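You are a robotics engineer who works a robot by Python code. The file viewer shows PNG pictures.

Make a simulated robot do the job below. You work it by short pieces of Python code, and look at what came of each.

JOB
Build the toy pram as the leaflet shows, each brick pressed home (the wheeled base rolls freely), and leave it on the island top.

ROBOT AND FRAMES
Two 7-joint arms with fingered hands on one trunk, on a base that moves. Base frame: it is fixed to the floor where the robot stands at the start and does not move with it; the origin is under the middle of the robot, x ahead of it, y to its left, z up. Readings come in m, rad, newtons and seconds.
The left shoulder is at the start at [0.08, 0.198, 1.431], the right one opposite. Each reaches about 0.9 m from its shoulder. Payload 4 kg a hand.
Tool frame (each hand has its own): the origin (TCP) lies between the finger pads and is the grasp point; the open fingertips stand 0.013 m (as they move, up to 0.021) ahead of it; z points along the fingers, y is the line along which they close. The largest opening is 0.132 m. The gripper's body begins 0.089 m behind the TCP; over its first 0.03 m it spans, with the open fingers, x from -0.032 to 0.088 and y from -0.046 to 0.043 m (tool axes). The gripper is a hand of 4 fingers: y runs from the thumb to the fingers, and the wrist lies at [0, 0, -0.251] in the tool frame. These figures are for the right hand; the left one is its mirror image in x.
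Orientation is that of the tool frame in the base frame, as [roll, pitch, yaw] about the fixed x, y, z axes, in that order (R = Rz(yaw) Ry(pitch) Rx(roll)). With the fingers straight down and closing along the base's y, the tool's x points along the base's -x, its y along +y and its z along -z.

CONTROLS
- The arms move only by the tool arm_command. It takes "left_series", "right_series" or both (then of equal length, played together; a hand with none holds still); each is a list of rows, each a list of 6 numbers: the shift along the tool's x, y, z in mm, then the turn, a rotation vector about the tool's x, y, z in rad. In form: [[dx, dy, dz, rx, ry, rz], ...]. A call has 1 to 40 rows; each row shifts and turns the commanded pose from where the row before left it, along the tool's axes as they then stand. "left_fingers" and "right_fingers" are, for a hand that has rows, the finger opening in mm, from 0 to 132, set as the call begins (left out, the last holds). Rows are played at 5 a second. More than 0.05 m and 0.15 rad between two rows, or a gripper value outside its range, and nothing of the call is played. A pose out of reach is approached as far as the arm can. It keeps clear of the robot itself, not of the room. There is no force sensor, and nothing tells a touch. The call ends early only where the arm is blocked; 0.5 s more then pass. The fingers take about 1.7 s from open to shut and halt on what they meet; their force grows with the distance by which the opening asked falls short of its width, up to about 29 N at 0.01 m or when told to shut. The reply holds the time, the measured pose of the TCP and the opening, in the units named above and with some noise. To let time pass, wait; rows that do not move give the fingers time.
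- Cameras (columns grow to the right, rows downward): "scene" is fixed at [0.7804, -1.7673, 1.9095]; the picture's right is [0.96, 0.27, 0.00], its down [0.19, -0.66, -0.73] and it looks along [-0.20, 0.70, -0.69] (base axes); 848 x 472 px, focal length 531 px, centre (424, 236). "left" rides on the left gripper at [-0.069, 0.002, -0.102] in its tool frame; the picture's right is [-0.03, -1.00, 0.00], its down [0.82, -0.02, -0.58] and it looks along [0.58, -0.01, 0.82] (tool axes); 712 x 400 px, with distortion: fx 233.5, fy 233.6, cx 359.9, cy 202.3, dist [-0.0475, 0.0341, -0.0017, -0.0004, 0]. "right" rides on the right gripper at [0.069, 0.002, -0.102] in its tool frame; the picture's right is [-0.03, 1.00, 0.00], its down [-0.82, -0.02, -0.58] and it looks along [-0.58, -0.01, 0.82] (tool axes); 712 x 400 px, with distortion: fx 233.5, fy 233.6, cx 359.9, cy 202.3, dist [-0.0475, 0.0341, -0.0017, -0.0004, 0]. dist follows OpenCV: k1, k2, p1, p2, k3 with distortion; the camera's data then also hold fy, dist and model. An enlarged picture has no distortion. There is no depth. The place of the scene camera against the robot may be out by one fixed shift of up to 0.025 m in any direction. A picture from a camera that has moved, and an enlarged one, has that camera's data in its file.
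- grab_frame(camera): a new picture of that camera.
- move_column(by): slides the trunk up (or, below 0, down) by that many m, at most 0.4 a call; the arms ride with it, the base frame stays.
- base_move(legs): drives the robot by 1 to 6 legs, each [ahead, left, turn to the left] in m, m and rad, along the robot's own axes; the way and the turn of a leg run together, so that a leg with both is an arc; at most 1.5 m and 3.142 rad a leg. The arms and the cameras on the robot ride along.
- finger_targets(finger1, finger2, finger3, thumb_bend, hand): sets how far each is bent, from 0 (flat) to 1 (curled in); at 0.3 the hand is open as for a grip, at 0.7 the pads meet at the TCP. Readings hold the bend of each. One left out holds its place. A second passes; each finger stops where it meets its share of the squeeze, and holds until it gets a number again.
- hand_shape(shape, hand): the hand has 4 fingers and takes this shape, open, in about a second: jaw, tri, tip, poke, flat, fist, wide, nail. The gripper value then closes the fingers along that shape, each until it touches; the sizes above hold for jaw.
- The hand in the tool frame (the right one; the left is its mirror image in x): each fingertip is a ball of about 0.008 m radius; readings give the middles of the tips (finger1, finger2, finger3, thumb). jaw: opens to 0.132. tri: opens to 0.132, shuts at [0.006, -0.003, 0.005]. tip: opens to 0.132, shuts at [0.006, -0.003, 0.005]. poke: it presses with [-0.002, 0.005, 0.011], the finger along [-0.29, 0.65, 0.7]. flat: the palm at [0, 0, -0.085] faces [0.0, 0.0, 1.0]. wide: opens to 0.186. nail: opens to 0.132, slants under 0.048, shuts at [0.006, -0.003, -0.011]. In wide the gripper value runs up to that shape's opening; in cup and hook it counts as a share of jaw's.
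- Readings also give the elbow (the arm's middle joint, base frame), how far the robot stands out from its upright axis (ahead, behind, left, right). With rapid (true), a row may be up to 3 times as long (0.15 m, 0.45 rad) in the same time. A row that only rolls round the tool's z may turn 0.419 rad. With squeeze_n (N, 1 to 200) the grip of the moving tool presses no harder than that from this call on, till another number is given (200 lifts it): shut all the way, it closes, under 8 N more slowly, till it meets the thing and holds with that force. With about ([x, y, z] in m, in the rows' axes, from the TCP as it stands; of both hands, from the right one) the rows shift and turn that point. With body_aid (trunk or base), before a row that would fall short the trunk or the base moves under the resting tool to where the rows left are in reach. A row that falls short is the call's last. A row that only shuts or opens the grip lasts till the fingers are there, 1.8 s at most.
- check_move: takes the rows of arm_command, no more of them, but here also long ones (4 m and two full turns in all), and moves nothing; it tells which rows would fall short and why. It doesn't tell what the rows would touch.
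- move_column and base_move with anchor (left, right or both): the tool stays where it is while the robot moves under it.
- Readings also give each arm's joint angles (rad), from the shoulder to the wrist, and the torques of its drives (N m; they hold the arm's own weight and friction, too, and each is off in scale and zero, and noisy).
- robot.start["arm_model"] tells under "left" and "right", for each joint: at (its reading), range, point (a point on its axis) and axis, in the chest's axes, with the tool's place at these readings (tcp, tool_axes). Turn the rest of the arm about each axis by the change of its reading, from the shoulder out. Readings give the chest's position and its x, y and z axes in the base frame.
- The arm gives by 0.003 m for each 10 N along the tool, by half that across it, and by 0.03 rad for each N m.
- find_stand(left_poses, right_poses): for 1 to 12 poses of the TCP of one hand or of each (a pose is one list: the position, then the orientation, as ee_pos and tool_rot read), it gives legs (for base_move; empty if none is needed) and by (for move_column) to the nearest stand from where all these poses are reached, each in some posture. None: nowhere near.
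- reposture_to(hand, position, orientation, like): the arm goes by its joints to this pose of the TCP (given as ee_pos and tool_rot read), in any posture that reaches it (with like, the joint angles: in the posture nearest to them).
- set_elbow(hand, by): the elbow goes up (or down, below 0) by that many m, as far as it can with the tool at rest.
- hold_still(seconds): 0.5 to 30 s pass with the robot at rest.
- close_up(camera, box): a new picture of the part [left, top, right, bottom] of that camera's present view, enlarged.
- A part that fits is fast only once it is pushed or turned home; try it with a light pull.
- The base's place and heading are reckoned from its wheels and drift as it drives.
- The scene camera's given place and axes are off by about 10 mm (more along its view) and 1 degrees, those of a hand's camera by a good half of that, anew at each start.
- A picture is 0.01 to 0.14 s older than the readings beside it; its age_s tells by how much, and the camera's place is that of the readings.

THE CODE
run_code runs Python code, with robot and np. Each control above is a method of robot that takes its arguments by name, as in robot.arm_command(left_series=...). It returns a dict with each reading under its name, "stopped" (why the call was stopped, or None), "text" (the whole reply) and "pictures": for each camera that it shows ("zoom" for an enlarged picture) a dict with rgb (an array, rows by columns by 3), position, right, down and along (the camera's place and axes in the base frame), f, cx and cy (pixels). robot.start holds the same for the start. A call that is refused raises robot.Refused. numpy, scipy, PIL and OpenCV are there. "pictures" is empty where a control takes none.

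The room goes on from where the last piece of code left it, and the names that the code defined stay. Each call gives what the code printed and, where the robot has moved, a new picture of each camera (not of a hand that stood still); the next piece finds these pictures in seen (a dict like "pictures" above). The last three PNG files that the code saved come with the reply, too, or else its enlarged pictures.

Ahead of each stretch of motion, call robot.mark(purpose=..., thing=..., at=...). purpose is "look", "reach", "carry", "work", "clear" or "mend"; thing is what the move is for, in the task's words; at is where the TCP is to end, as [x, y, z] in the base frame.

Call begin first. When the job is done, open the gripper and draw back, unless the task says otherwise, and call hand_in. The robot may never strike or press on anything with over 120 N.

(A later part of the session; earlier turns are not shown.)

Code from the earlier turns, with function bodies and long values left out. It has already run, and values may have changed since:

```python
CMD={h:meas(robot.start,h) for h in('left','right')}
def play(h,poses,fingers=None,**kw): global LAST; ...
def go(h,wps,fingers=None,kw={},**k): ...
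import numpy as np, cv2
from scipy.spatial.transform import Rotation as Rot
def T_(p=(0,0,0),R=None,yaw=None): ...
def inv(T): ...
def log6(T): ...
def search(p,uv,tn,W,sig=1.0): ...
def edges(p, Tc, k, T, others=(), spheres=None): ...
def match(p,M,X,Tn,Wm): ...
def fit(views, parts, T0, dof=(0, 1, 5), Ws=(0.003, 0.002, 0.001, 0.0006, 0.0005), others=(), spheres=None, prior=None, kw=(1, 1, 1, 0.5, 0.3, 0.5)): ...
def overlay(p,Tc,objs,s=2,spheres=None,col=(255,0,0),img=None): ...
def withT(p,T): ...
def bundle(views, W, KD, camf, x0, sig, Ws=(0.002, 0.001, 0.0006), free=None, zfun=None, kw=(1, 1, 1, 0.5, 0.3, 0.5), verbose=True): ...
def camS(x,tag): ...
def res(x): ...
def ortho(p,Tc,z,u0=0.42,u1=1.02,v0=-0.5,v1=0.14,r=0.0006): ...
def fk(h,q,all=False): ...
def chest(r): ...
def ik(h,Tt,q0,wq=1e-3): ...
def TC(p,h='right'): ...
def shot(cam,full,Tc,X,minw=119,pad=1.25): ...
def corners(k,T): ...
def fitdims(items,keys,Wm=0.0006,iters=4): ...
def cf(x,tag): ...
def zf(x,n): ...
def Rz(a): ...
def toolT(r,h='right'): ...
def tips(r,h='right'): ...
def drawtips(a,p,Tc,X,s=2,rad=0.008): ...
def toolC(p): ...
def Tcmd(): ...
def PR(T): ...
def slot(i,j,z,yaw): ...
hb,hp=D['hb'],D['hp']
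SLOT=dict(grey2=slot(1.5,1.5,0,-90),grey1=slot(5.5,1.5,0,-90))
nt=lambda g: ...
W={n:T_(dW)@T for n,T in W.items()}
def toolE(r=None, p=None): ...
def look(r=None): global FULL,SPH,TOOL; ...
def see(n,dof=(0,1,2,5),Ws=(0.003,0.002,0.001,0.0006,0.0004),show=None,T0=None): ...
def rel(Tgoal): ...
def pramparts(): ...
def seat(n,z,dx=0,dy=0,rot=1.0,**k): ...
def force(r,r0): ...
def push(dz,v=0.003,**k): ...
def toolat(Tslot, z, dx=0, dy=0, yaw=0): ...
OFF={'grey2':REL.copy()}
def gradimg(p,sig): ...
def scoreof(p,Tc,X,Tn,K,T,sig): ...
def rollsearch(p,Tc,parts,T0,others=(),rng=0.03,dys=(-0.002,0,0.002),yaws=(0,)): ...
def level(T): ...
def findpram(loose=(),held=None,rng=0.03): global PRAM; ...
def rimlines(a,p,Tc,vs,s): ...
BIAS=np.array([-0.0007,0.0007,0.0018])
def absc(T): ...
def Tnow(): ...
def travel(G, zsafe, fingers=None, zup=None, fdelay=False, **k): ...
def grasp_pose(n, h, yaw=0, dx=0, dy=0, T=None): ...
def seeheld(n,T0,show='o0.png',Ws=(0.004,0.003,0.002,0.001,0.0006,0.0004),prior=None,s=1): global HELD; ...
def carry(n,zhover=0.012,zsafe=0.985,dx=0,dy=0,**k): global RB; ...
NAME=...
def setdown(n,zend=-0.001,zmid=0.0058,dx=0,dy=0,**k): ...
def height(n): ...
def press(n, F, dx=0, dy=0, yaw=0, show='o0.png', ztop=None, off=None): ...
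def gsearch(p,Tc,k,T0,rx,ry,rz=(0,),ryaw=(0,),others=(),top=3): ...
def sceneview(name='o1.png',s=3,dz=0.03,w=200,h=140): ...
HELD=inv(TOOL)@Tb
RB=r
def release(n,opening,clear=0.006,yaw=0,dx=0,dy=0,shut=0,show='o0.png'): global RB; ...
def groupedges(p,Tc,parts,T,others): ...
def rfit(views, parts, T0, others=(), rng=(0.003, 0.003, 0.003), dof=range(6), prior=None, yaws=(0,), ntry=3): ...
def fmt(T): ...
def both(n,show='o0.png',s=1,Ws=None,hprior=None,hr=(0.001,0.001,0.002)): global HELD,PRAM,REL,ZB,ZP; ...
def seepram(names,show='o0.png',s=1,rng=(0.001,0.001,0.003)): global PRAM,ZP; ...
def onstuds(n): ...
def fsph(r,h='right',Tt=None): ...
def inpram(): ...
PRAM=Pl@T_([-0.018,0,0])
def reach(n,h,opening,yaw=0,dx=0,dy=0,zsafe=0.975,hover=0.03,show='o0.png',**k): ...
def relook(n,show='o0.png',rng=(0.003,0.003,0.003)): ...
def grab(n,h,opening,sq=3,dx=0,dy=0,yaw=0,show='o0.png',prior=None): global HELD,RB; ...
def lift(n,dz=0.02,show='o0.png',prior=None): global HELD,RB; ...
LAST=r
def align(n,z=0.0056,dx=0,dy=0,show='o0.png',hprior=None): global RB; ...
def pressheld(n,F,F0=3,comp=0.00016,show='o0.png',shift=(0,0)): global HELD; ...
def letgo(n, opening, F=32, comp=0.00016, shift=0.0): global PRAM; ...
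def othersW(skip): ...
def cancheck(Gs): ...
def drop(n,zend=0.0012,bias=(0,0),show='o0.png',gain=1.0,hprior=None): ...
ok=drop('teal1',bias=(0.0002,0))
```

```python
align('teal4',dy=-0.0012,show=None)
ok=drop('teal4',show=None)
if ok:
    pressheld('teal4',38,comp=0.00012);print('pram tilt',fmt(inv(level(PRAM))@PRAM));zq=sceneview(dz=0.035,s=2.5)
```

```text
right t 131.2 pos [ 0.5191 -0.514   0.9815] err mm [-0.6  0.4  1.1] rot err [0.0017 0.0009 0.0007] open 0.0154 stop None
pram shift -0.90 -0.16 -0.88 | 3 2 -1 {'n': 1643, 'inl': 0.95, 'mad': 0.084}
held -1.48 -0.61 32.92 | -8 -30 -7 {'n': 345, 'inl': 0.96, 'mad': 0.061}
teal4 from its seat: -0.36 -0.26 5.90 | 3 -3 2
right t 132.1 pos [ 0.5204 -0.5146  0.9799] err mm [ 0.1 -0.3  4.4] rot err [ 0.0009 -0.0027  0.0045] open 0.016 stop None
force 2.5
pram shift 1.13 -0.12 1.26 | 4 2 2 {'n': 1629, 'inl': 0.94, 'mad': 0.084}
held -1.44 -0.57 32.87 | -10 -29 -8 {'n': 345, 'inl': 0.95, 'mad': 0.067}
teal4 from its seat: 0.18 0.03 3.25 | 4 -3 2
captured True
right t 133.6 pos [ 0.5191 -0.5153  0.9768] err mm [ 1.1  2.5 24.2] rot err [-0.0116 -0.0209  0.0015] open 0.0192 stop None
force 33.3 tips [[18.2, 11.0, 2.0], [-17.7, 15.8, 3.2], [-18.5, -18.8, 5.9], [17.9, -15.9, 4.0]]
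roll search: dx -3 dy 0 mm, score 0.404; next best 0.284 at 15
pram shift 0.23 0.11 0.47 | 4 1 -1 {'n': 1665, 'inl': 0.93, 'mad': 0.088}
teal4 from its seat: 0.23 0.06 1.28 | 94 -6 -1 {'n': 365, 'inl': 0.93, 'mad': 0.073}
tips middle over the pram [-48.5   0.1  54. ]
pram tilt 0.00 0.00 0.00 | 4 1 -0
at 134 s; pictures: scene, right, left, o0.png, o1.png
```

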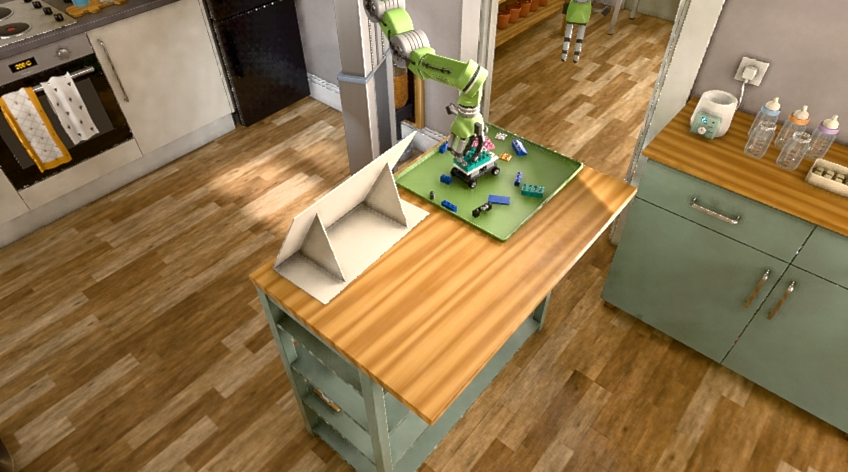

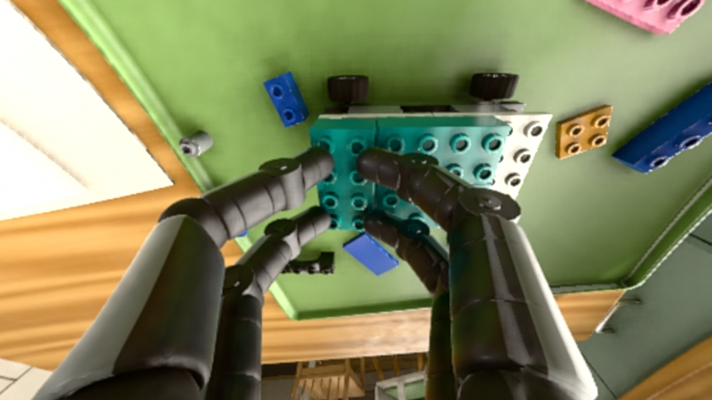

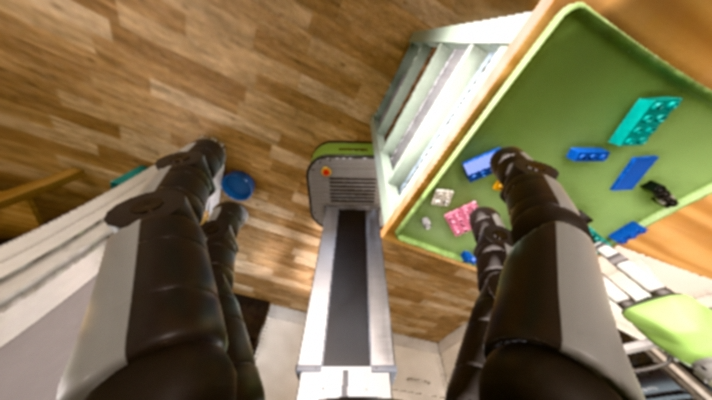

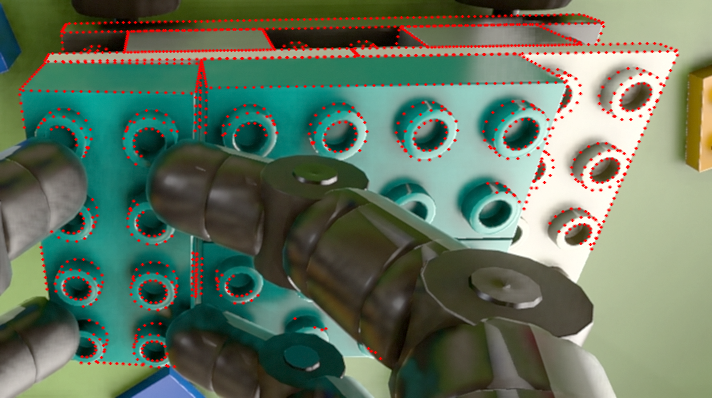

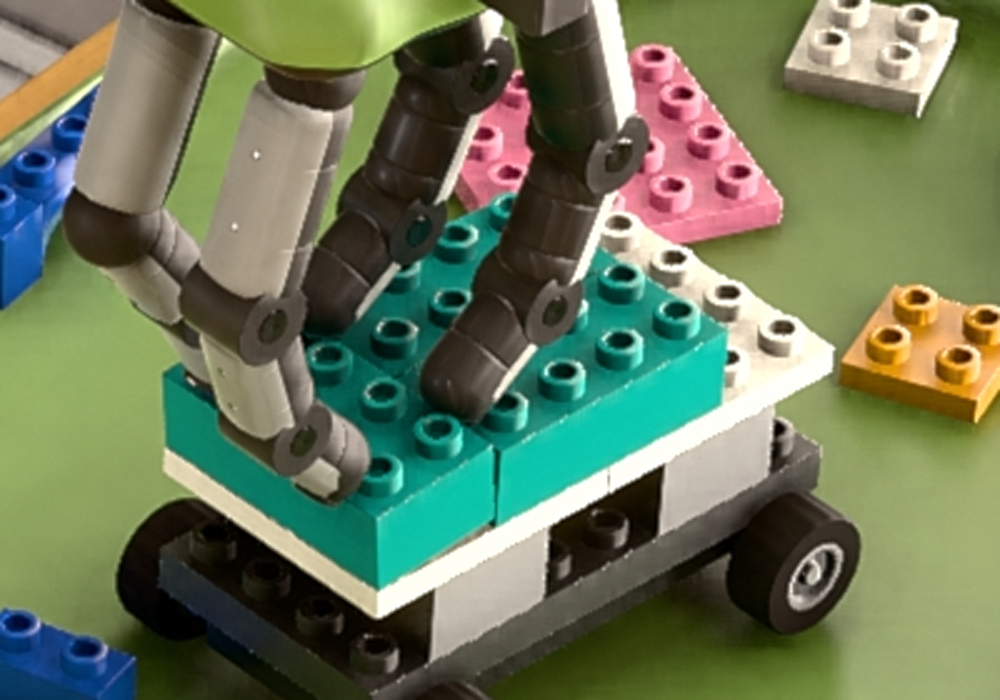

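```python
def lean(n,rx=0,ry=0,dz=0,shift=(0,0),show='o0.png',k=4):
    # turn the hand about the pram's axes while pressing dz further
    Pl=level(PRAM);p_,R_=CMD['right']
    poses=[(p_+(np.array([0,0,-dz])+Pl[:3,0]*shift[0]+Pl[:3,1]*shift[1])*f,Rot.from_rotvec((Pl[:3,0]*rx+Pl[:3,1]*ry)*f).as_matrix()@R_) for f in np.arange(1,k+1)/k]
    r=play('right',poses);print('force',force(r,RB),'tips',(np.array(r['right_fingertips'])*1000).round(1).tolist())
    look();OFF[n]=T_([0,0,0.0003]);findpram([n],rng=0.02);seepram([n],show)
lean('teal4',ry=0.06,dz=0.004)
```

```text
right t 134.8 pos [ 0.5179 -0.517   0.9763] err mm [-0.1  0.8 27.7] rot err [-0.0145 -0.0338  0.0014] open 0.0202 stop None
force 38.1 tips [[18.3, 9.3, 0.9], [-18.3, 12.7, 2.0], [-18.2, -21.5, 6.7], [18.0, -17.2, 3.3]]
roll search: dx -4 dy 0 mm, score 0.446; next best 0.301 at 12
pram shift 0.30 0.20 -0.03 | 4 -0 -1 {'n': 1657, 'inl': 0.93, 'mad': 0.091}
teal4 from its seat: 0.07 0.26 1.43 | 108 -3 -0 {'n': 359, 'inl': 0.94, 'mad': 0.087}
tips middle over the pram [-48.   0.  54.]
at 135 s; pictures: scene, right, o0.png
```

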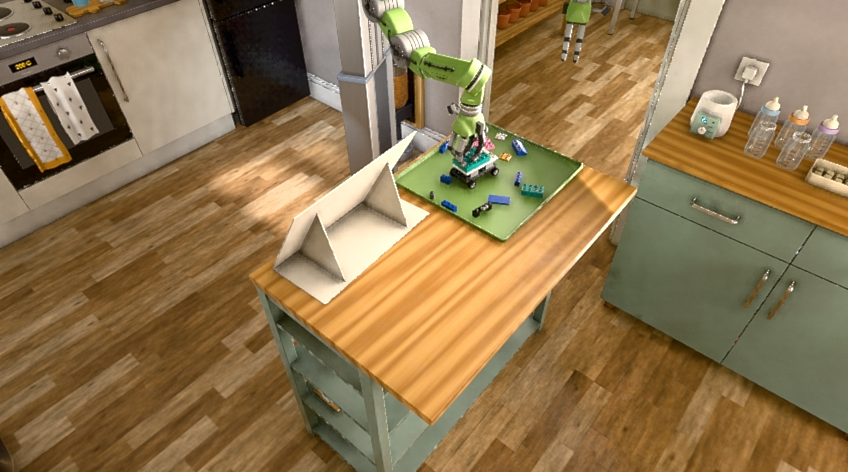

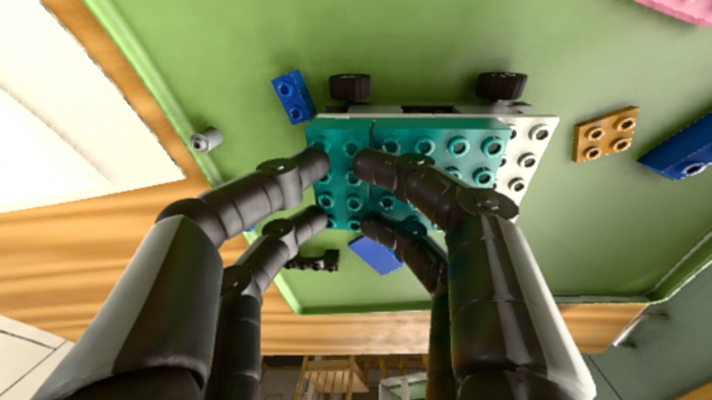

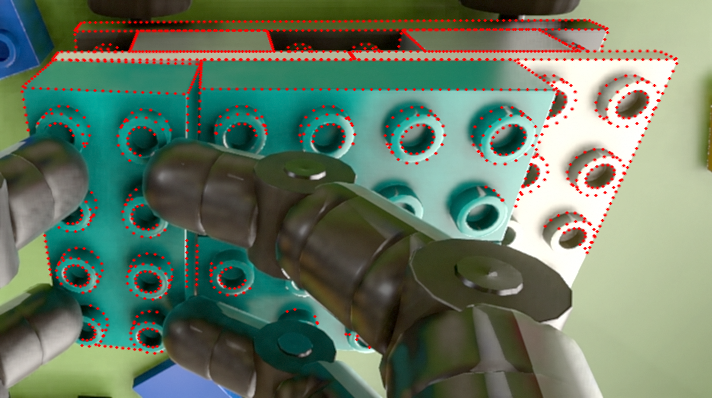

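```python
def repress(n,F,dx=0,dy=0,yaw=0,opening=None,clear=0.008,show='o0.png',off=None):
    global RB
    robot.mark(purpose='mend' if opening else 'work',thing=NAME[n],at=toolat(level(PRAM)@SLOT[n],height(n)+0.008,dx,dy,yaw)[:3,3].tolist())
    o=OFF[n].copy();G=toolat(level(PRAM)@SLOT[n],height(n)+0.008+clear+0.002,dx,dy,yaw);c=absc(G);p_,R_=CMD['right']
    dz=max(0.0,TOOL[2,3]-(p_[2]+BIAS[2])-0.0005)
    if opening:
        if dz>0.001:r=go('right',[(p_+[0,0,dz],c[1])],v=0.01,vend=0.006,vstart=0.006)
        r=play('right',[CMD['right']],fingers=opening,squeeze_n=8)
    r=go('right',[(np.r_[p_[:2],c[0][2]-0.002],c[1]),c],v=0.012,vstart=0.006,acc=0.008,vend=0.006,blend=0.002)
    if opening:r=play('right',[CMD['right']],fingers=0)
    RB=r;look();findpram([n],rng=0.02);seepram([n],None);press(n,F,dx,dy,yaw,show=show,off=off)
def press(n,F,dx=0,dy=0,yaw=0,show='o0.png',ztop=None,off=None,comp=0.00014):
    zt=(height(n) if ztop is None else ztop)+0.008-0.001;Pl=level(PRAM)
    G=toolat(Pl@SLOT[n],zt,dx,dy,yaw);z0=min(TOOL[2,3]-G[2,3]-0.001,0.0075)
    c0=rel(T_([0,0,z0])@G);c1=rel(T_([0,0,0.002])@G);c2=rel(T_(np.array([0,0,-F*0.00056])-Pl[:3,0]*comp*F)@G)
    r=go('right',[c0,c1,c2],v=0.007,vend=0.003,vstart=0.004,acc=0.003,blend=0.001);print('force',force(r,RB))
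    look();OFF[n]=T_([0,0,0.0003]) if off is None else off;findpram([n],rng=0.02);seepram([n],show)
repress('teal4',38,dy=0.003,opening=20)
```

```text
right t 135.9 pos [ 0.5175 -0.5172  0.9783] err mm [-0.5  0.6  5. ] rot err [-0.0024 -0.0002  0.0037] open 0.0164 stop None
right t 137.0 pos [ 0.5174 -0.5173  0.9778] err mm [-0.6  0.5  4.5] rot err [-0.0008 -0.0013  0.0037] open 0.021 stop None
right t 137.9 pos [ 0.5175 -0.5164  0.9905] err mm [-0.9  1.7  1.7] rot err [-0.0024 -0.0002  0.0037] open 0.0192 stop None
right t 139.2 pos [ 0.5176 -0.5167  0.9902] err mm [-0.8  1.4  1.4] rot err [-0.0016 -0.0007  0.0007] open 0.0 stop None
roll search: dx 6 dy 0 mm, score 0.467; next best 0.295 at -9
pram shift 0.25 0.07 -0.83 | 4 1 -1 {'n': 1914, 'inl': 0.93, 'mad': 0.089}
teal4 from its seat: 0.21 0.15 1.38 | 97 -8 1 {'n': 277, 'inl': 0.94, 'mad': 0.068}
tips middle over the pram [-51.    0.3  67.9]
right t 140.9 pos [ 0.52   -0.5154  0.978 ] err mm [ 0.7  1.8 22.4] rot err [-0.0148 -0.0096 -0.0011] open 0.0 stop None
force 33.1
roll search: dx -9 dy 0 mm, score 0.393; next best 0.250 at -24
pram shift -0.42 -0.48 0.67 | 3 0 2 {'n': 1665, 'inl': 0.95, 'mad': 0.087}
teal4 from its seat: 0.23 -0.11 0.07 | -26 -8 3 {'n': 201, 'inl': 0.87, 'mad': 0.063}
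tips middle over the pram [-40.8  -0.2  55.7]
at 141 s; pictures: scene, right, o0.png
```

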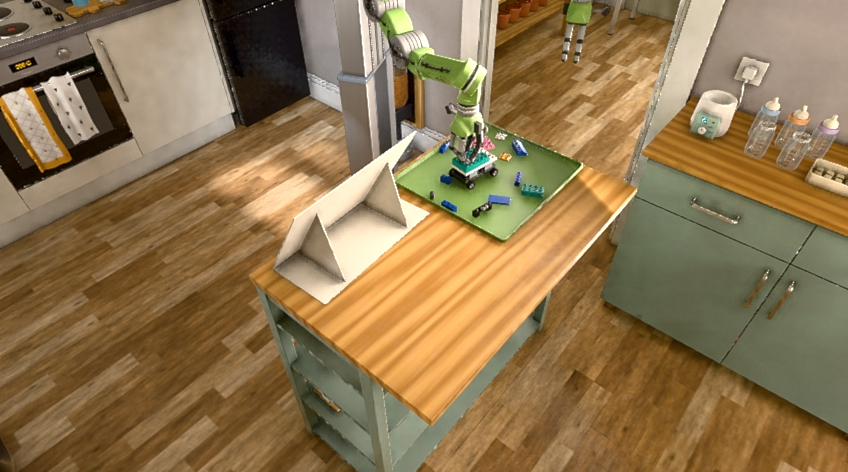

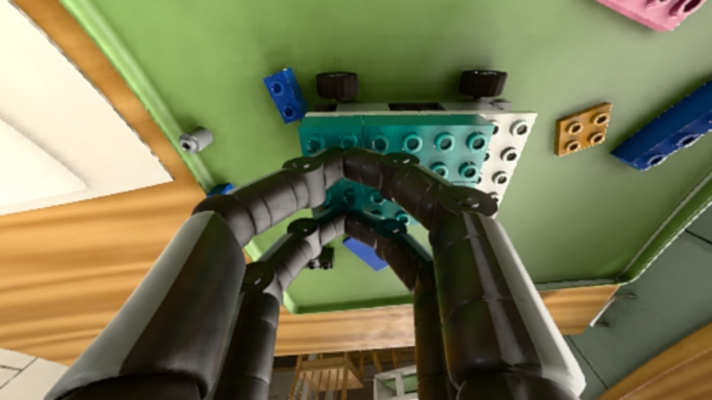

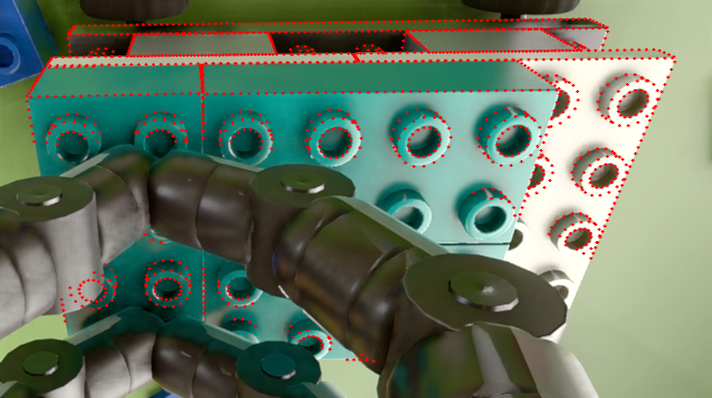

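```python
n='teal4'
robot.mark(purpose='mend',thing=NAME[n],at=toolat(level(PRAM)@SLOT[n],height(n)+0.004)[:3,3].tolist())
G=toolat(level(PRAM)@SLOT[n],height(n)+0.008+0.006);c=absc(G);p_,R_=CMD['right']
r=go('right',[(np.r_[p_[:2],c[0][2]-0.001],c[1]),c],v=0.012,vstart=0.006,acc=0.008,vend=0.006,blend=0.002)
r=play('right',[CMD['right']],fingers=12);RB=r
look();findpram([n],rng=0.02);seepram([n],None)
press(n,36,dy=0.0005,ztop=hb+0.0015,comp=0.00008);print((np.array(LAST['right_fingertips'])*1000).round(1).tolist())
```

```text
right t 142.4 pos [ 0.5146 -0.5234  0.9855] err mm [-0.8  0.1  0.9] rot err [-0.003  -0.001   0.0003] open 0.0 stop None
right t 143.4 pos [ 0.5147 -0.5234  0.9852] err mm [-0.7  0.1  0.6] rot err [-0.003  -0.001   0.0003] open 0.0107 stop None
roll search: dx 0 dy 0 mm, score 0.409; next best 0.294 at 17
pram shift 0.63 -0.22 -2.18 | 4 1 0 {'n': 1818, 'inl': 0.94, 'mad': 0.091}
teal4 from its seat: 0.22 -0.21 0.09 | -29 -8 1 {'n': 337, 'inl': 0.96, 'mad': 0.056}
tips middle over the pram [-49.2  -0.1  63.5]
right t 145.1 pos [ 0.5137 -0.5241  0.9745] err mm [-0.6 -0.1 20.3] rot err [-0.0111 -0.0146 -0.003 ] open 0.0164 stop None
force 30.1
roll search: dx -1 dy 0 mm, score 0.447; next best 0.301 at 15
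pram shift -0.60 0.00 1.11 | 3 1 -0 {'n': 1653, 'inl': 0.94, 'mad': 0.089}
teal4 from its seat: 0.14 -0.07 -0.22 | 0 -4 1 {'n': 292, 'inl': 0.96, 'mad': 0.062}
tips middle over the pram [-47.5  -0.2  52.7]
[[17.9, 13.8, 3.8], [-18.7, 13.6, 4.0], [-17.5, -14.9, 4.5], [18.1, -11.8, 4.8]]
at 145 s; pictures: scene, right, o0.png
```

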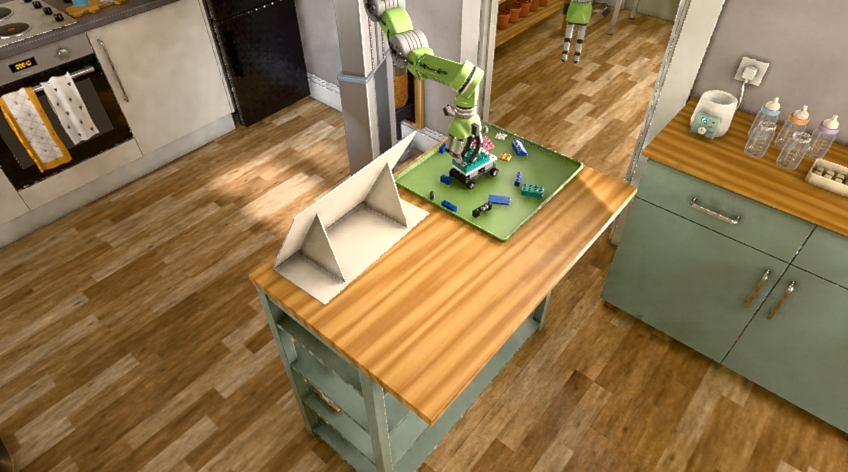

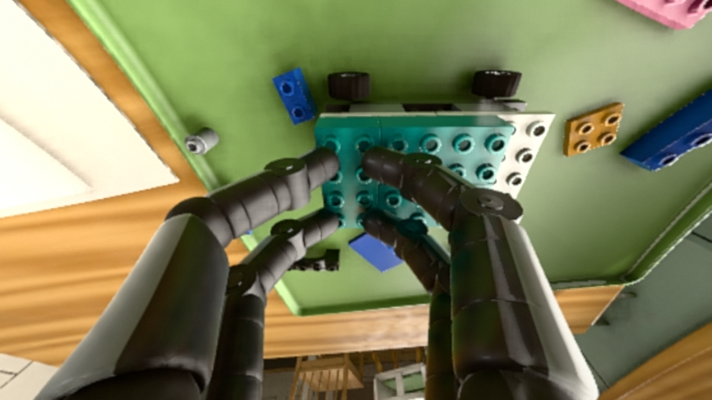

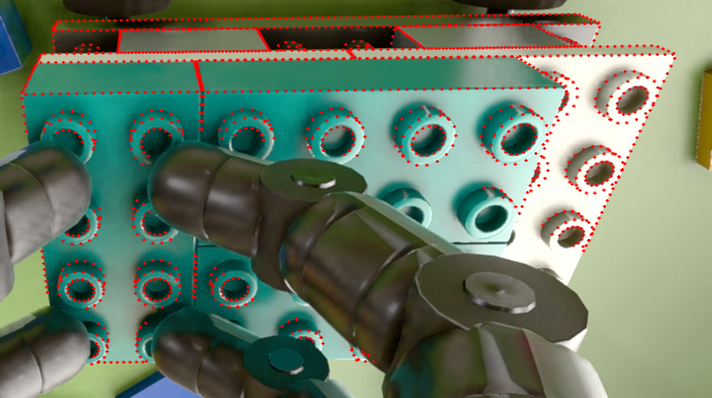

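```python
letgo('teal4',19,comp=0.00004,shift=0.009)
T=reach('teal3',0.0275,18,zsafe=0.995,hover=0.02)
grab('teal3',0.0272,0,sq=5,dx=0,show=None)
ok=lift('teal3',0.018)
```

```text
right t 146.1 pos [ 0.5206 -0.5149  0.9762] err mm [0.6 0.6 4.1] rot err [-0.0029 -0.0044 -0.003 ] open 0.0143 stop None
right t 147.2 pos [ 0.5201 -0.5149  0.9765] err mm [0.1 0.6 4.4] rot err [-0.0018 -0.0027 -0.001 ] open 0.0208 stop None
right t 149.6 pos [ 0.729  -0.52    0.9385] err mm [-1.5 -0.7  2. ] rot err [-0.0018  0.0019 -0.0061] open 0.0176 stop None
teal3 shift -0.28 -0.07 0.10 | 0 0 -1 {'n': 468, 'inl': 0.93, 'mad': 0.078} in tool [-0.3  1.3 52.6]
right t 150.6 pos [ 0.7304 -0.519   0.9193] err mm [-0.2 -0.8  3.2] rot err [ 0.002  -0.0016 -0.0046] open 0.0177 stop None
force 0.9 tips z [4.7 4.4 6.  5.2]
right t 151.5 pos [ 0.7301 -0.5181  0.9197] err mm [-0.5  0.1  3.6] rot err [-0.002  -0.0018 -0.0046] open 0.0061 stop None
force 3.9 tips [[18.1, 17.3, 6.7], [-18.1, 18.3, 4.8], [-18.9, -13.9, 5.2], [17.7, -8.2, 6.1]]
held 1.58 3.24 33.82 | -1 -4 12 {'n': 344, 'inl': 0.87, 'mad': 0.075}
right t 152.3 pos [ 0.7299 -0.5182  0.9362] err mm [-0.7 -0.   2.1] rot err [-0.     -0.0017 -0.0046] open 0.0079 stop None
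tips [[18.6, 14.1, 5.5], [-17.7, 15.6, 5.0], [-17.7, -12.1, 5.3], [17.4, -7.3, 5.5]]
held 1.71 1.77 34.64 | 1 0 -2 {'n': 300, 'inl': 0.89, 'mad': 0.106}
at 152 s; pictures: scene, right, left, o0.png
```

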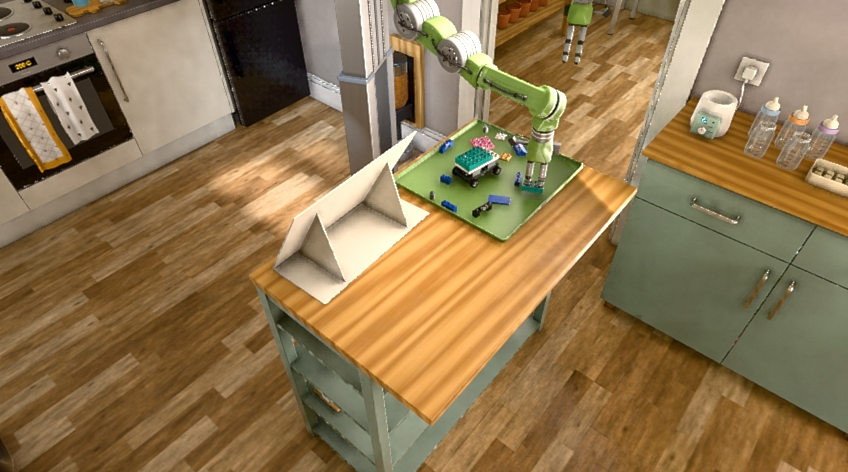

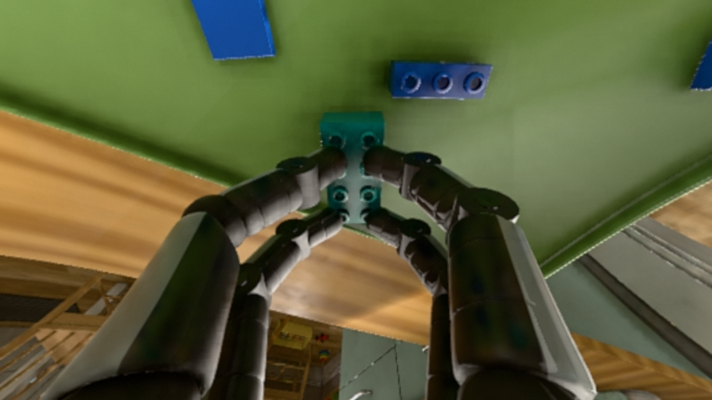

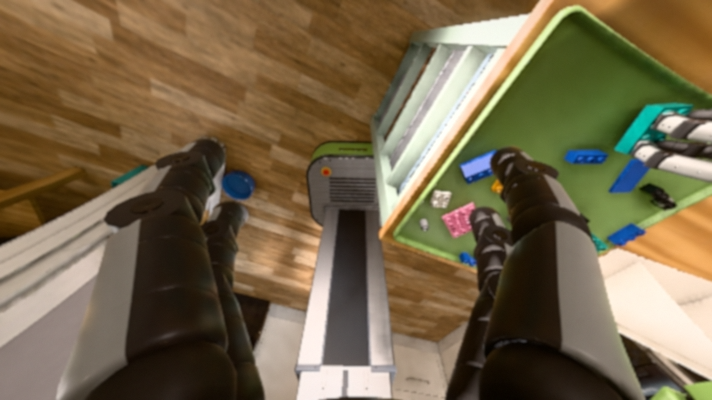

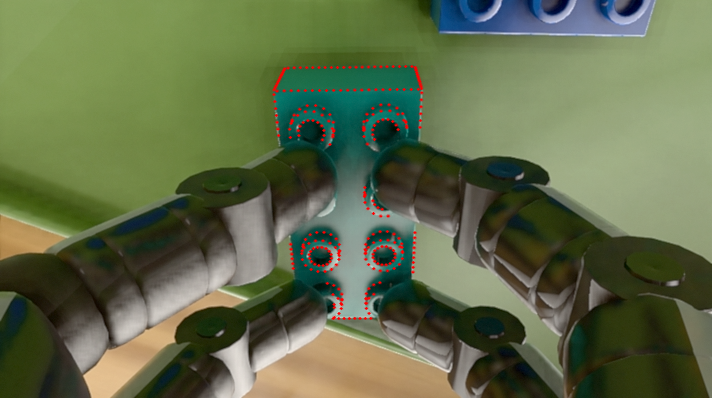

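```python
r=carry('teal3',zhover=0.0105,zsafe=1.006,v=0.028,dy=0.008);del W['teal3']
look();findpram(held='teal3',rng=0.02);both('teal3')
```

```text
right t 155.0 pos [ 0.5767 -0.4335  0.9888] err mm [-1.7 -0.4  2.4] rot err [-0.0005 -0.0034  0.0026] open 0.0064 stop None
tips [ 14.4   6.   15.6   5.  -12.1   5.3  -7.3   5.5]
roll search: dx 3 dy 0 mm, score 0.473; next best 0.374 at 20
pram shift 0.35 0.52 0.37 | 2 3 1 {'n': 1854, 'inl': 0.93, 'mad': 0.077}
held 1.82 2.09 35.00 | -8 3 -4 {'n': 303, 'inl': 0.94, 'mad': 0.079}
teal3 from its seat: 0.34 3.80 10.15 | 12 -1 -1
at 155 s; pictures: scene, right, o0.png
```

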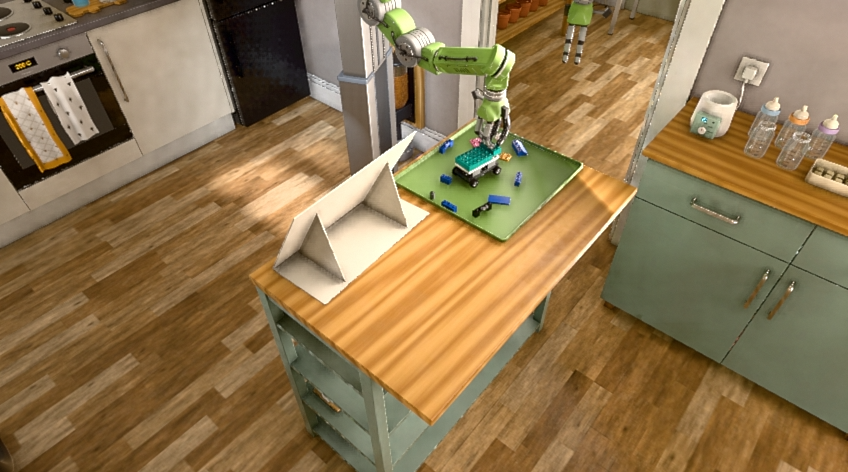

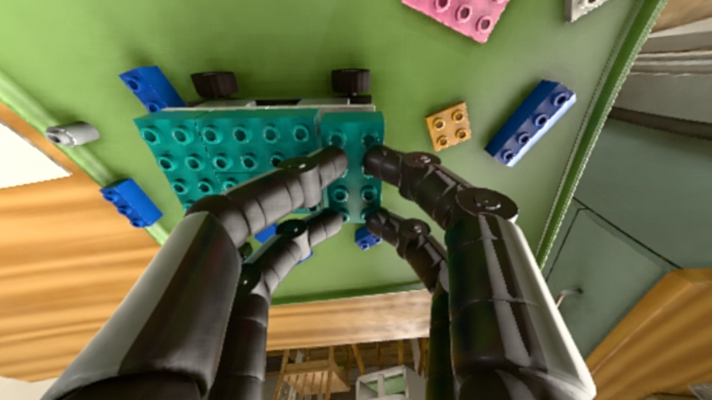

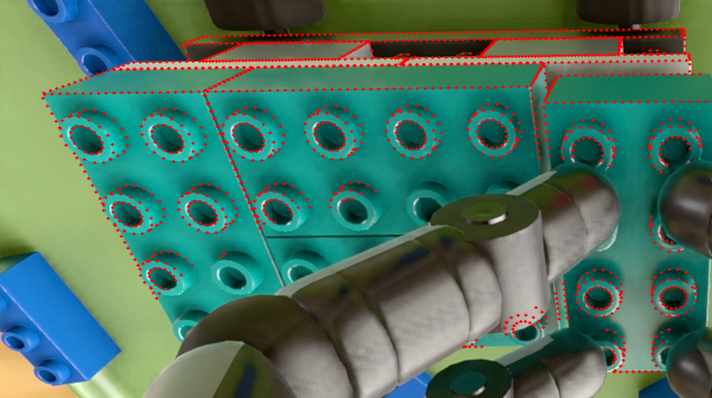

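```python
align('teal3',dy=0.0012,show=None)
ok=drop('teal3',show=None,bias=(0.0001,0))
if ok:
    pressheld('teal3',24,comp=0.00014);print('pram tilt',fmt(inv(level(PRAM))@PRAM))
```

```text
right t 155.7 pos [ 0.575  -0.4354  0.9842] err mm [-1.9 -0.7  2.4] rot err [-0.0015 -0.0048  0.0019] open 0.0064 stop None
pram shift -0.59 0.01 0.55 | 1 1 -1 {'n': 1845, 'inl': 0.94, 'mad': 0.081}
held 1.83 2.00 34.99 | -5 3 -3 {'n': 302, 'inl': 0.93, 'mad': 0.068}
teal3 from its seat: 0.52 1.27 5.57 | -5 -1 -1
right t 156.7 pos [ 0.574  -0.4356  0.9821] err mm [-1.8  0.1  4.8] rot err [-0.0068 -0.0035  0.0004] open 0.0074 stop None
force 3.0
pram shift 0.62 0.88 -0.15 | 2 3 4 {'n': 1842, 'inl': 0.94, 'mad': 0.086}
held 1.74 2.09 34.60 | -5 -0 -6 {'n': 300, 'inl': 0.95, 'mad': 0.076}
teal3 from its seat: 0.35 -0.02 3.20 | -5 -6 -1
captured True
right t 157.7 pos [ 0.5745 -0.4363  0.9768] err mm [ 0.3  1.8 14.5] rot err [-0.0104 -0.0143 -0.0006] open 0.0075 stop None
force 19.7 tips [[17.7, 14.4, 5.0], [-17.6, 16.1, 4.0], [-18.4, -12.7, 4.2], [17.4, -7.3, 5.5]]
roll search: dx 0 dy -2 mm, score 0.442; next best 0.298 at 16
pram shift -0.66 0.39 -0.83 | 2 3 -1 {'n': 1877, 'inl': 0.92, 'mad': 0.088}
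teal3 from its seat: 0.52 0.04 -0.21 | -6 -15 -1 {'n': 284, 'inl': 0.92, 'mad': 0.078}
tips middle over the pram [48.9 -1.9 54.7]
pram tilt 0.00 0.00 0.00 | 2 3 -0
at 158 s; pictures: scene, right, left, o0.png
```

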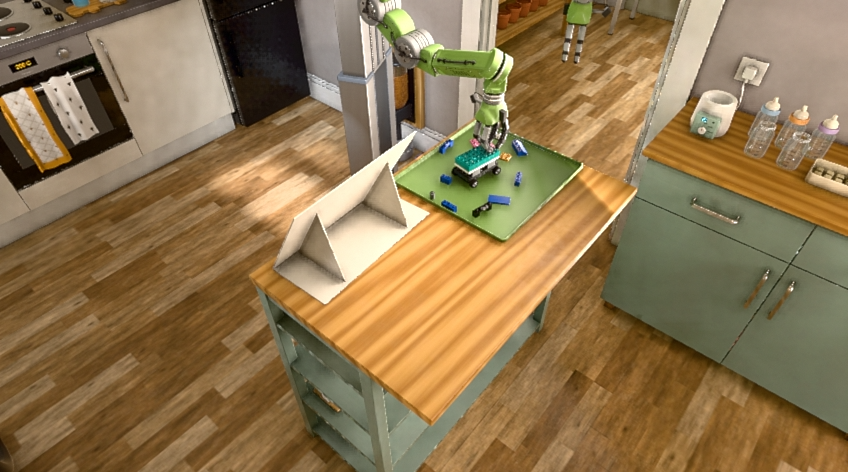

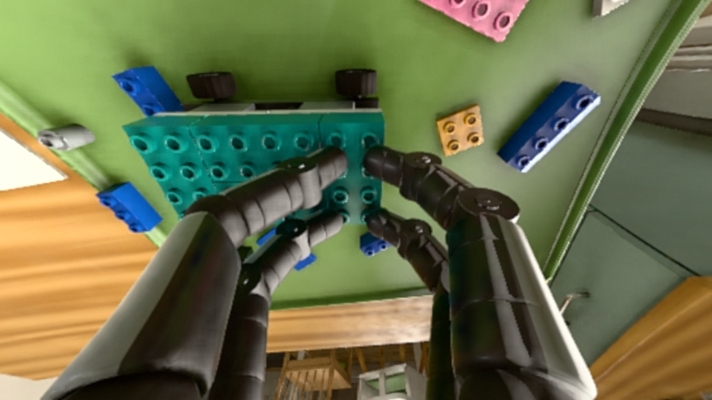

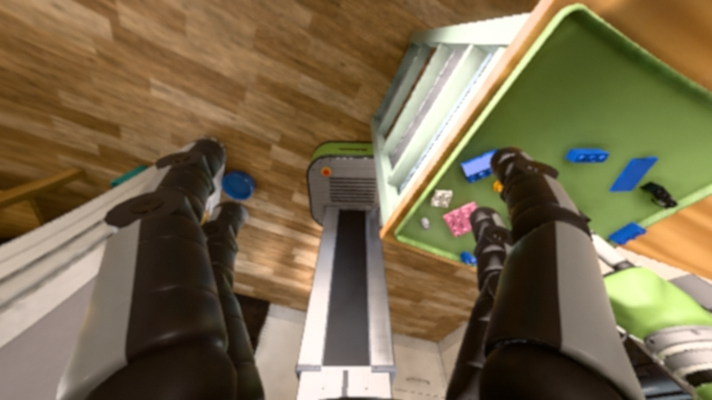

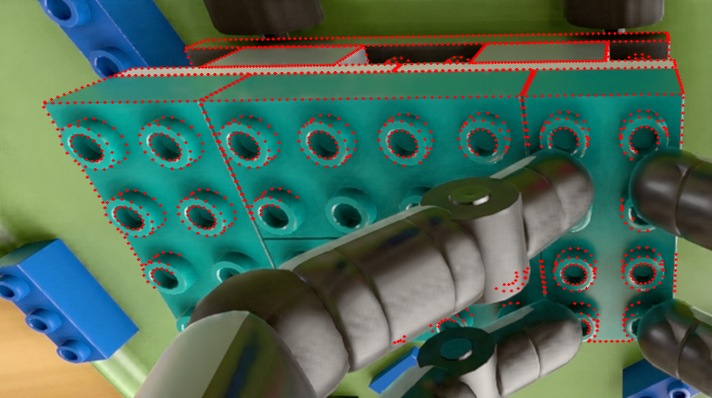

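```python
lean('teal3',dz=0.006,shift=(-0.001,0),k=2);print('pram tilt',fmt(inv(level(PRAM))@PRAM))
```

```text
right t 158.6 pos [ 0.5746 -0.4363  0.9763] err mm [ 1.   2.7 20. ] rot err [-0.0116 -0.0195 -0.0006] open 0.0087 stop None
force 30.1 tips [[17.8, 14.6, 4.8], [-17.6, 16.1, 4.0], [-18.2, -12.0, 4.0], [17.4, -7.3, 5.5]]
roll search: dx 0 dy 0 mm, score 0.458; next best 0.307 at 16
pram shift -0.18 0.38 0.63 | 3 1 -1 {'n': 1876, 'inl': 0.9, 'mad': 0.087}
teal3 from its seat: 0.63 -0.21 -0.61 | -10 -15 -2 {'n': 283, 'inl': 0.91, 'mad': 0.078}
tips middle over the pram [49.  -2.  53.9]
pram tilt 0.00 0.00 0.00 | 3 1 -0
at 159 s; pictures: scene, o0.png
```

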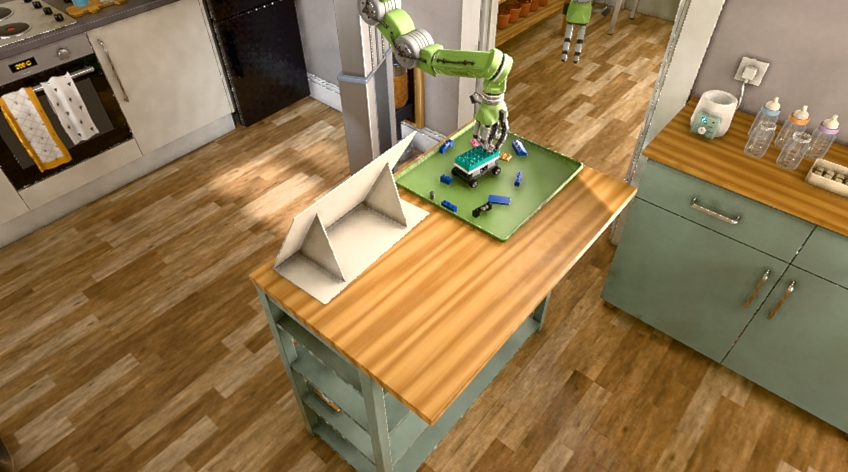

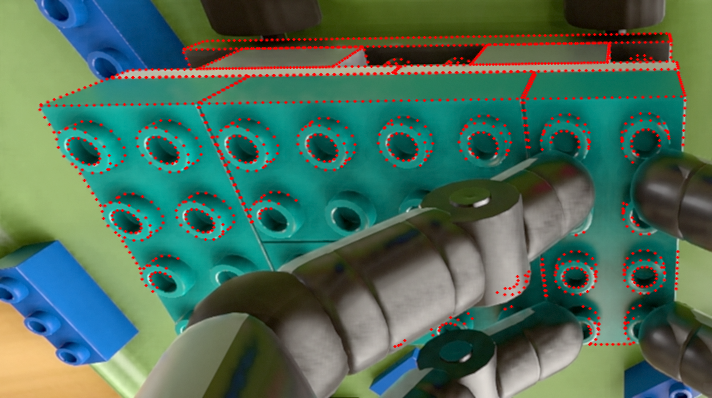

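```python
z3=2*hb+hp
SLOT.update(pink=slot(4.5,1.5,z3,-90),w22=slot(1.5,1.5,z3,-90))
W['pink']=W['pink']@T_(yaw=-np.pi/2)
letgo('teal3',19,comp=0.00008)
T=reach('pink',0.0145,47,zsafe=0.99,hover=0.022)
zq=sceneview(dz=0.02,s=3.2,w=170,h=130)
```

```text
right t 159.6 pos [ 0.5757 -0.4367  0.9778] err mm [0.7 0.1 3.7] rot err [-0.0048 -0.006  -0.0016] open 0.007 stop None
right t 160.8 pos [ 0.5731 -0.4378  0.9773] err mm [-1.9 -1.   3.2] rot err [-0.0054 -0.0032 -0.0016] open 0.0201 stop None
right t 163.1 pos [ 0.5314 -0.3138  0.9266] err mm [-1.8 -0.4  1.1] rot err [-0.0034  0.0002 -0.0044] open 0.0475 stop None
pink shift 0.04 -0.93 0.15 | 0 0 3 {'n': 898, 'inl': 0.92, 'mad': 0.055} in tool [ 1.1  0.5 40.7]
at 163 s; pictures: scene, right, left, o0.png, o1.png
```

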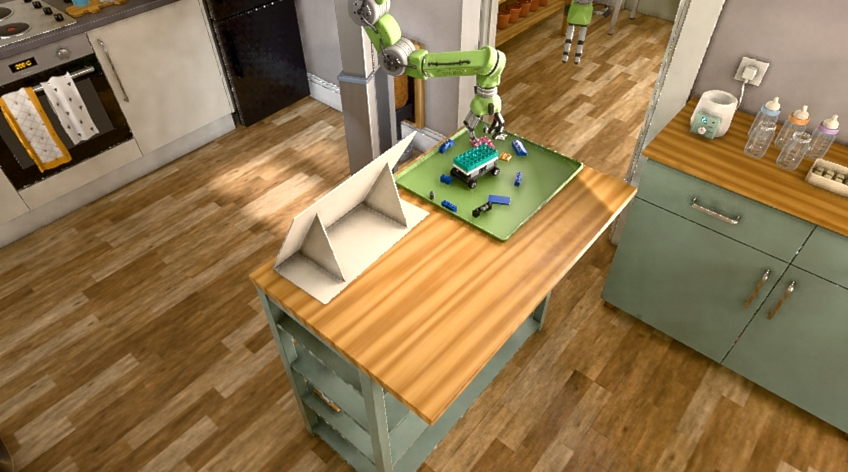

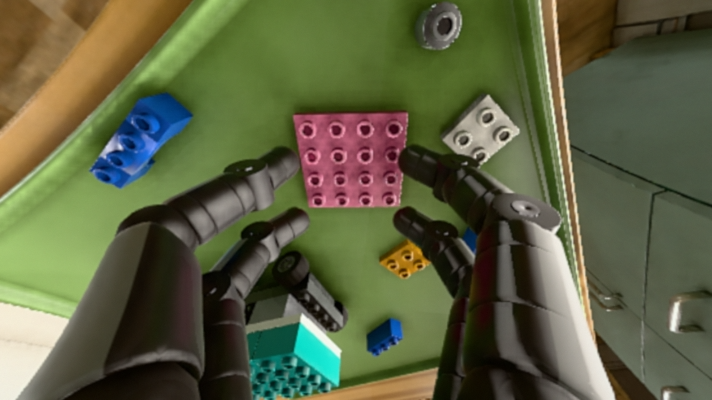

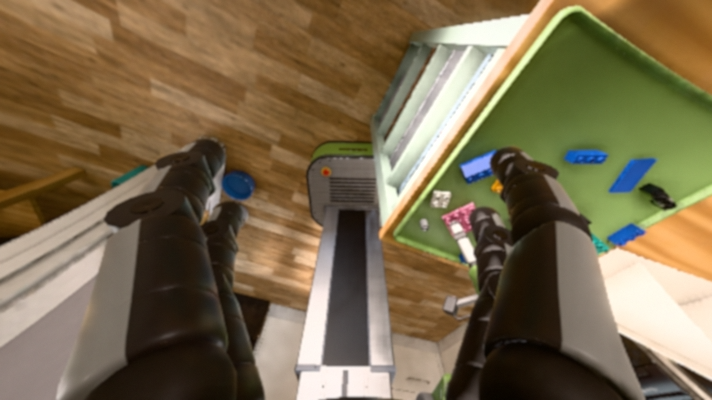

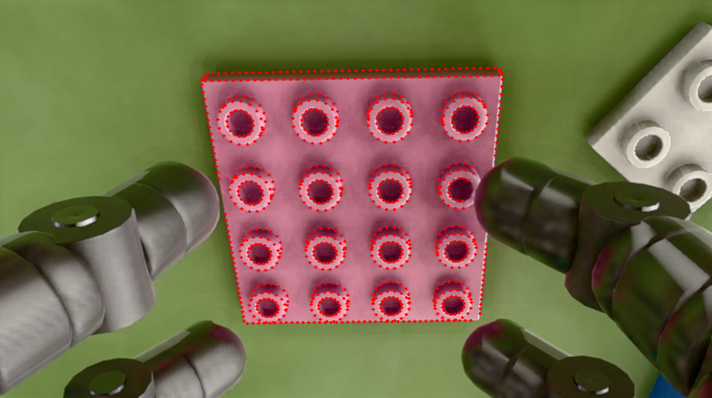

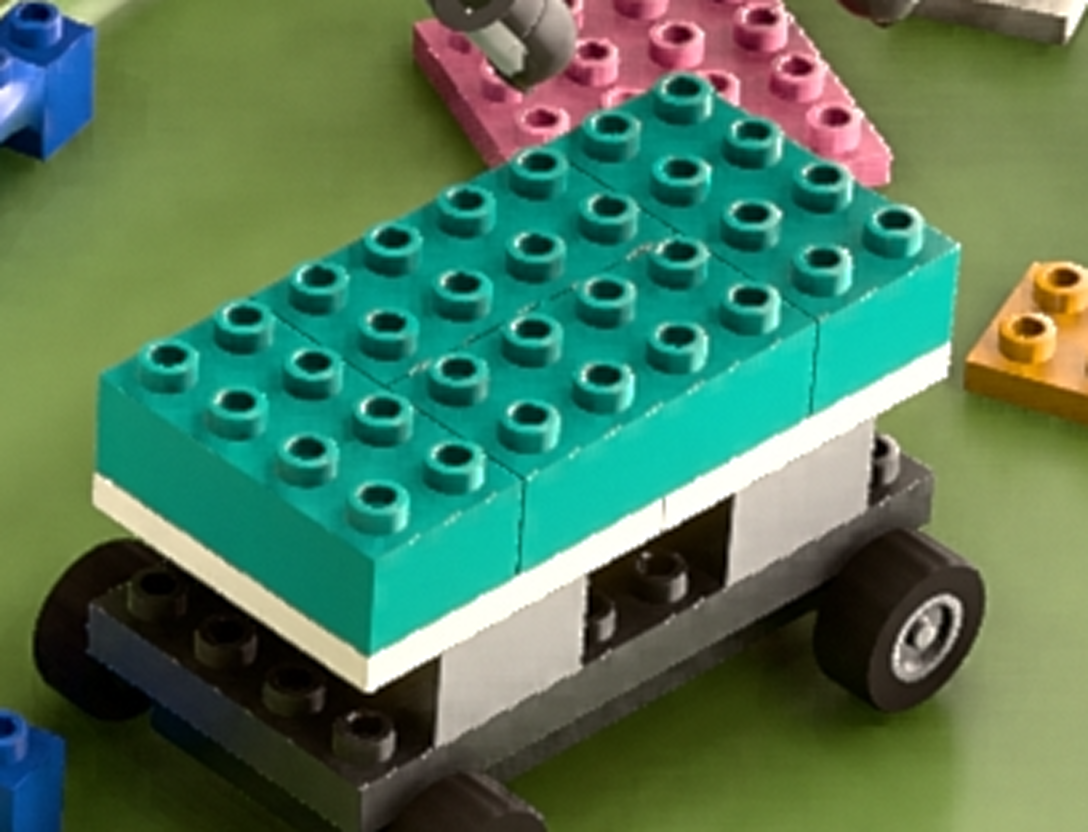

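```python
grab('pink',0.0142,0,sq=5,show=None)
if lift('pink',0.018):
    r=carry('pink',zhover=0.0095,zsafe=1.005,v=0.03);del W['pink']
    look();findpram(held='pink',rng=0.02);both('pink')
```

```text
right t 164.1 pos [ 0.5325 -0.3122  0.9063] err mm [-0.4  0.1  2.4] rot err [-0.0052 -0.005  -0.0043] open 0.0476 stop None
force 4.9 tips z [5.9 4.8 5.5 5.2]
right t 164.8 pos [ 0.5324 -0.3125  0.9063] err mm [-0.5 -0.2  2.4] rot err [-0.0064 -0.0034 -0.0043] open 0.0441 stop None
force 4.2 tips [[18.1, 31.3, 4.9], [-18.0, 31.9, 4.8], [-17.6, -30.8, 5.6], [18.0, -28.9, 6.2]]
held 1.02 -0.23 19.63 | 3 6 1 {'n': 762, 'inl': 0.95, 'mad': 0.055}
right t 166.4 pos [ 0.532  -0.313   0.9235] err mm [-0.9 -0.7  1.6] rot err [-0.0042 -0.0031 -0.0063] open 0.0393 stop None
tips [[17.2, 27.6, 4.7], [-17.1, 28.9, 4.7], [-18.7, -28.7, 6.1], [18.1, -25.0, 5.5]]
held 1.85 0.02 22.21 | -1 11 -5 {'n': 705, 'inl': 0.94, 'mad': 0.058}
right t 168.9 pos [ 0.5566 -0.4617  0.9924] err mm [-1.7  0.8 -0.3] rot err [-0.002   0.0008  0.0027] open 0.0389 stop None
tips [ 27.6   4.7  28.9   4.7 -28.7   6.1 -25.    5.5]
roll search: dx -6 dy 0 mm, score 0.481; next best 0.371 at -19
pram shift 0.50 0.38 -0.71 | 2 0 0 {'n': 1687, 'inl': 0.93, 'mad': 0.103}
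held 1.96 0.10 22.16 | -0 17 -5 {'n': 706, 'inl': 0.96, 'mad': 0.052}
pink from its seat: -0.56 4.75 7.99 | -5 4 -2
at 169 s; pictures: scene, right, o0.png
```

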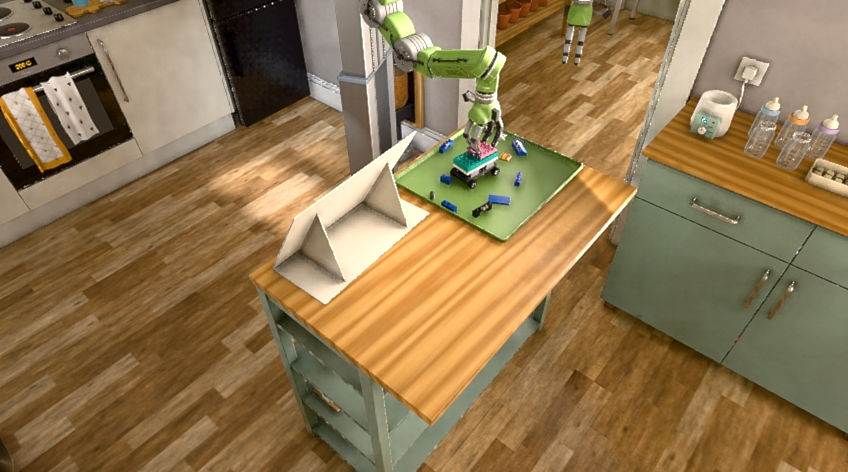

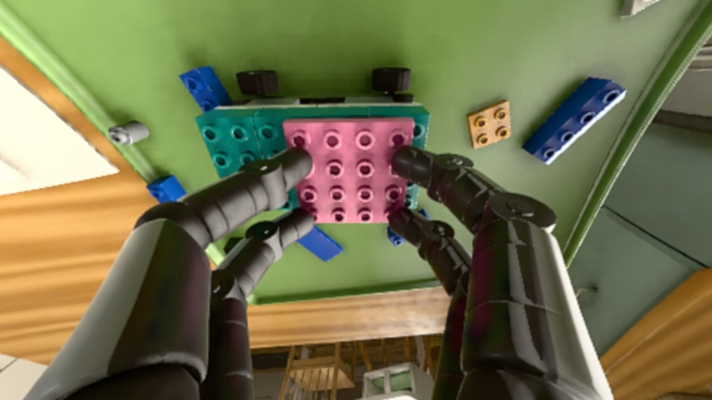

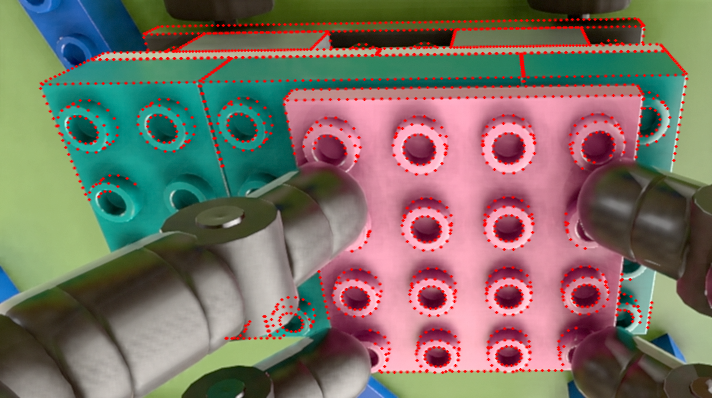

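```python
align('pink',show=None)
ok=drop('pink',show=None,bias=(0.0001,0))
if ok:pressheld('pink',54,comp=0.0001)
```

```text
right t 169.7 pos [ 0.5553 -0.4666  0.9925] err mm [-0.7  0.2  2.2] rot err [-0.0015 -0.0002 -0.001 ] open 0.0391 stop None
pram shift 0.32 -0.53 0.84 | 3 -0 -1 {'n': 1642, 'inl': 0.93, 'mad': 0.1}
held 2.00 0.09 22.13 | 0 18 -5 {'n': 706, 'inl': 0.96, 'mad': 0.053}
pink from its seat: 0.61 0.37 6.97 | 1 0 -2
right t 171.0 pos [ 0.5542 -0.4674  0.9877] err mm [-1.1 -0.6  3.3] rot err [-0.004  -0.002  -0.0021] open 0.039 stop None
force 4.0
pram shift -1.05 0.47 -0.28 | 3 -0 0 {'n': 1680, 'inl': 0.93, 'mad': 0.107}
held 2.08 0.11 21.88 | 2 23 -5 {'n': 707, 'inl': 0.96, 'mad': 0.051}
pink from its seat: 0.59 -0.50 4.13 | -3 2 -2
captured False
at 171 s; pictures: scene, right, 525_zoom.png, 528_zoom.png, 529_zoom.png
```

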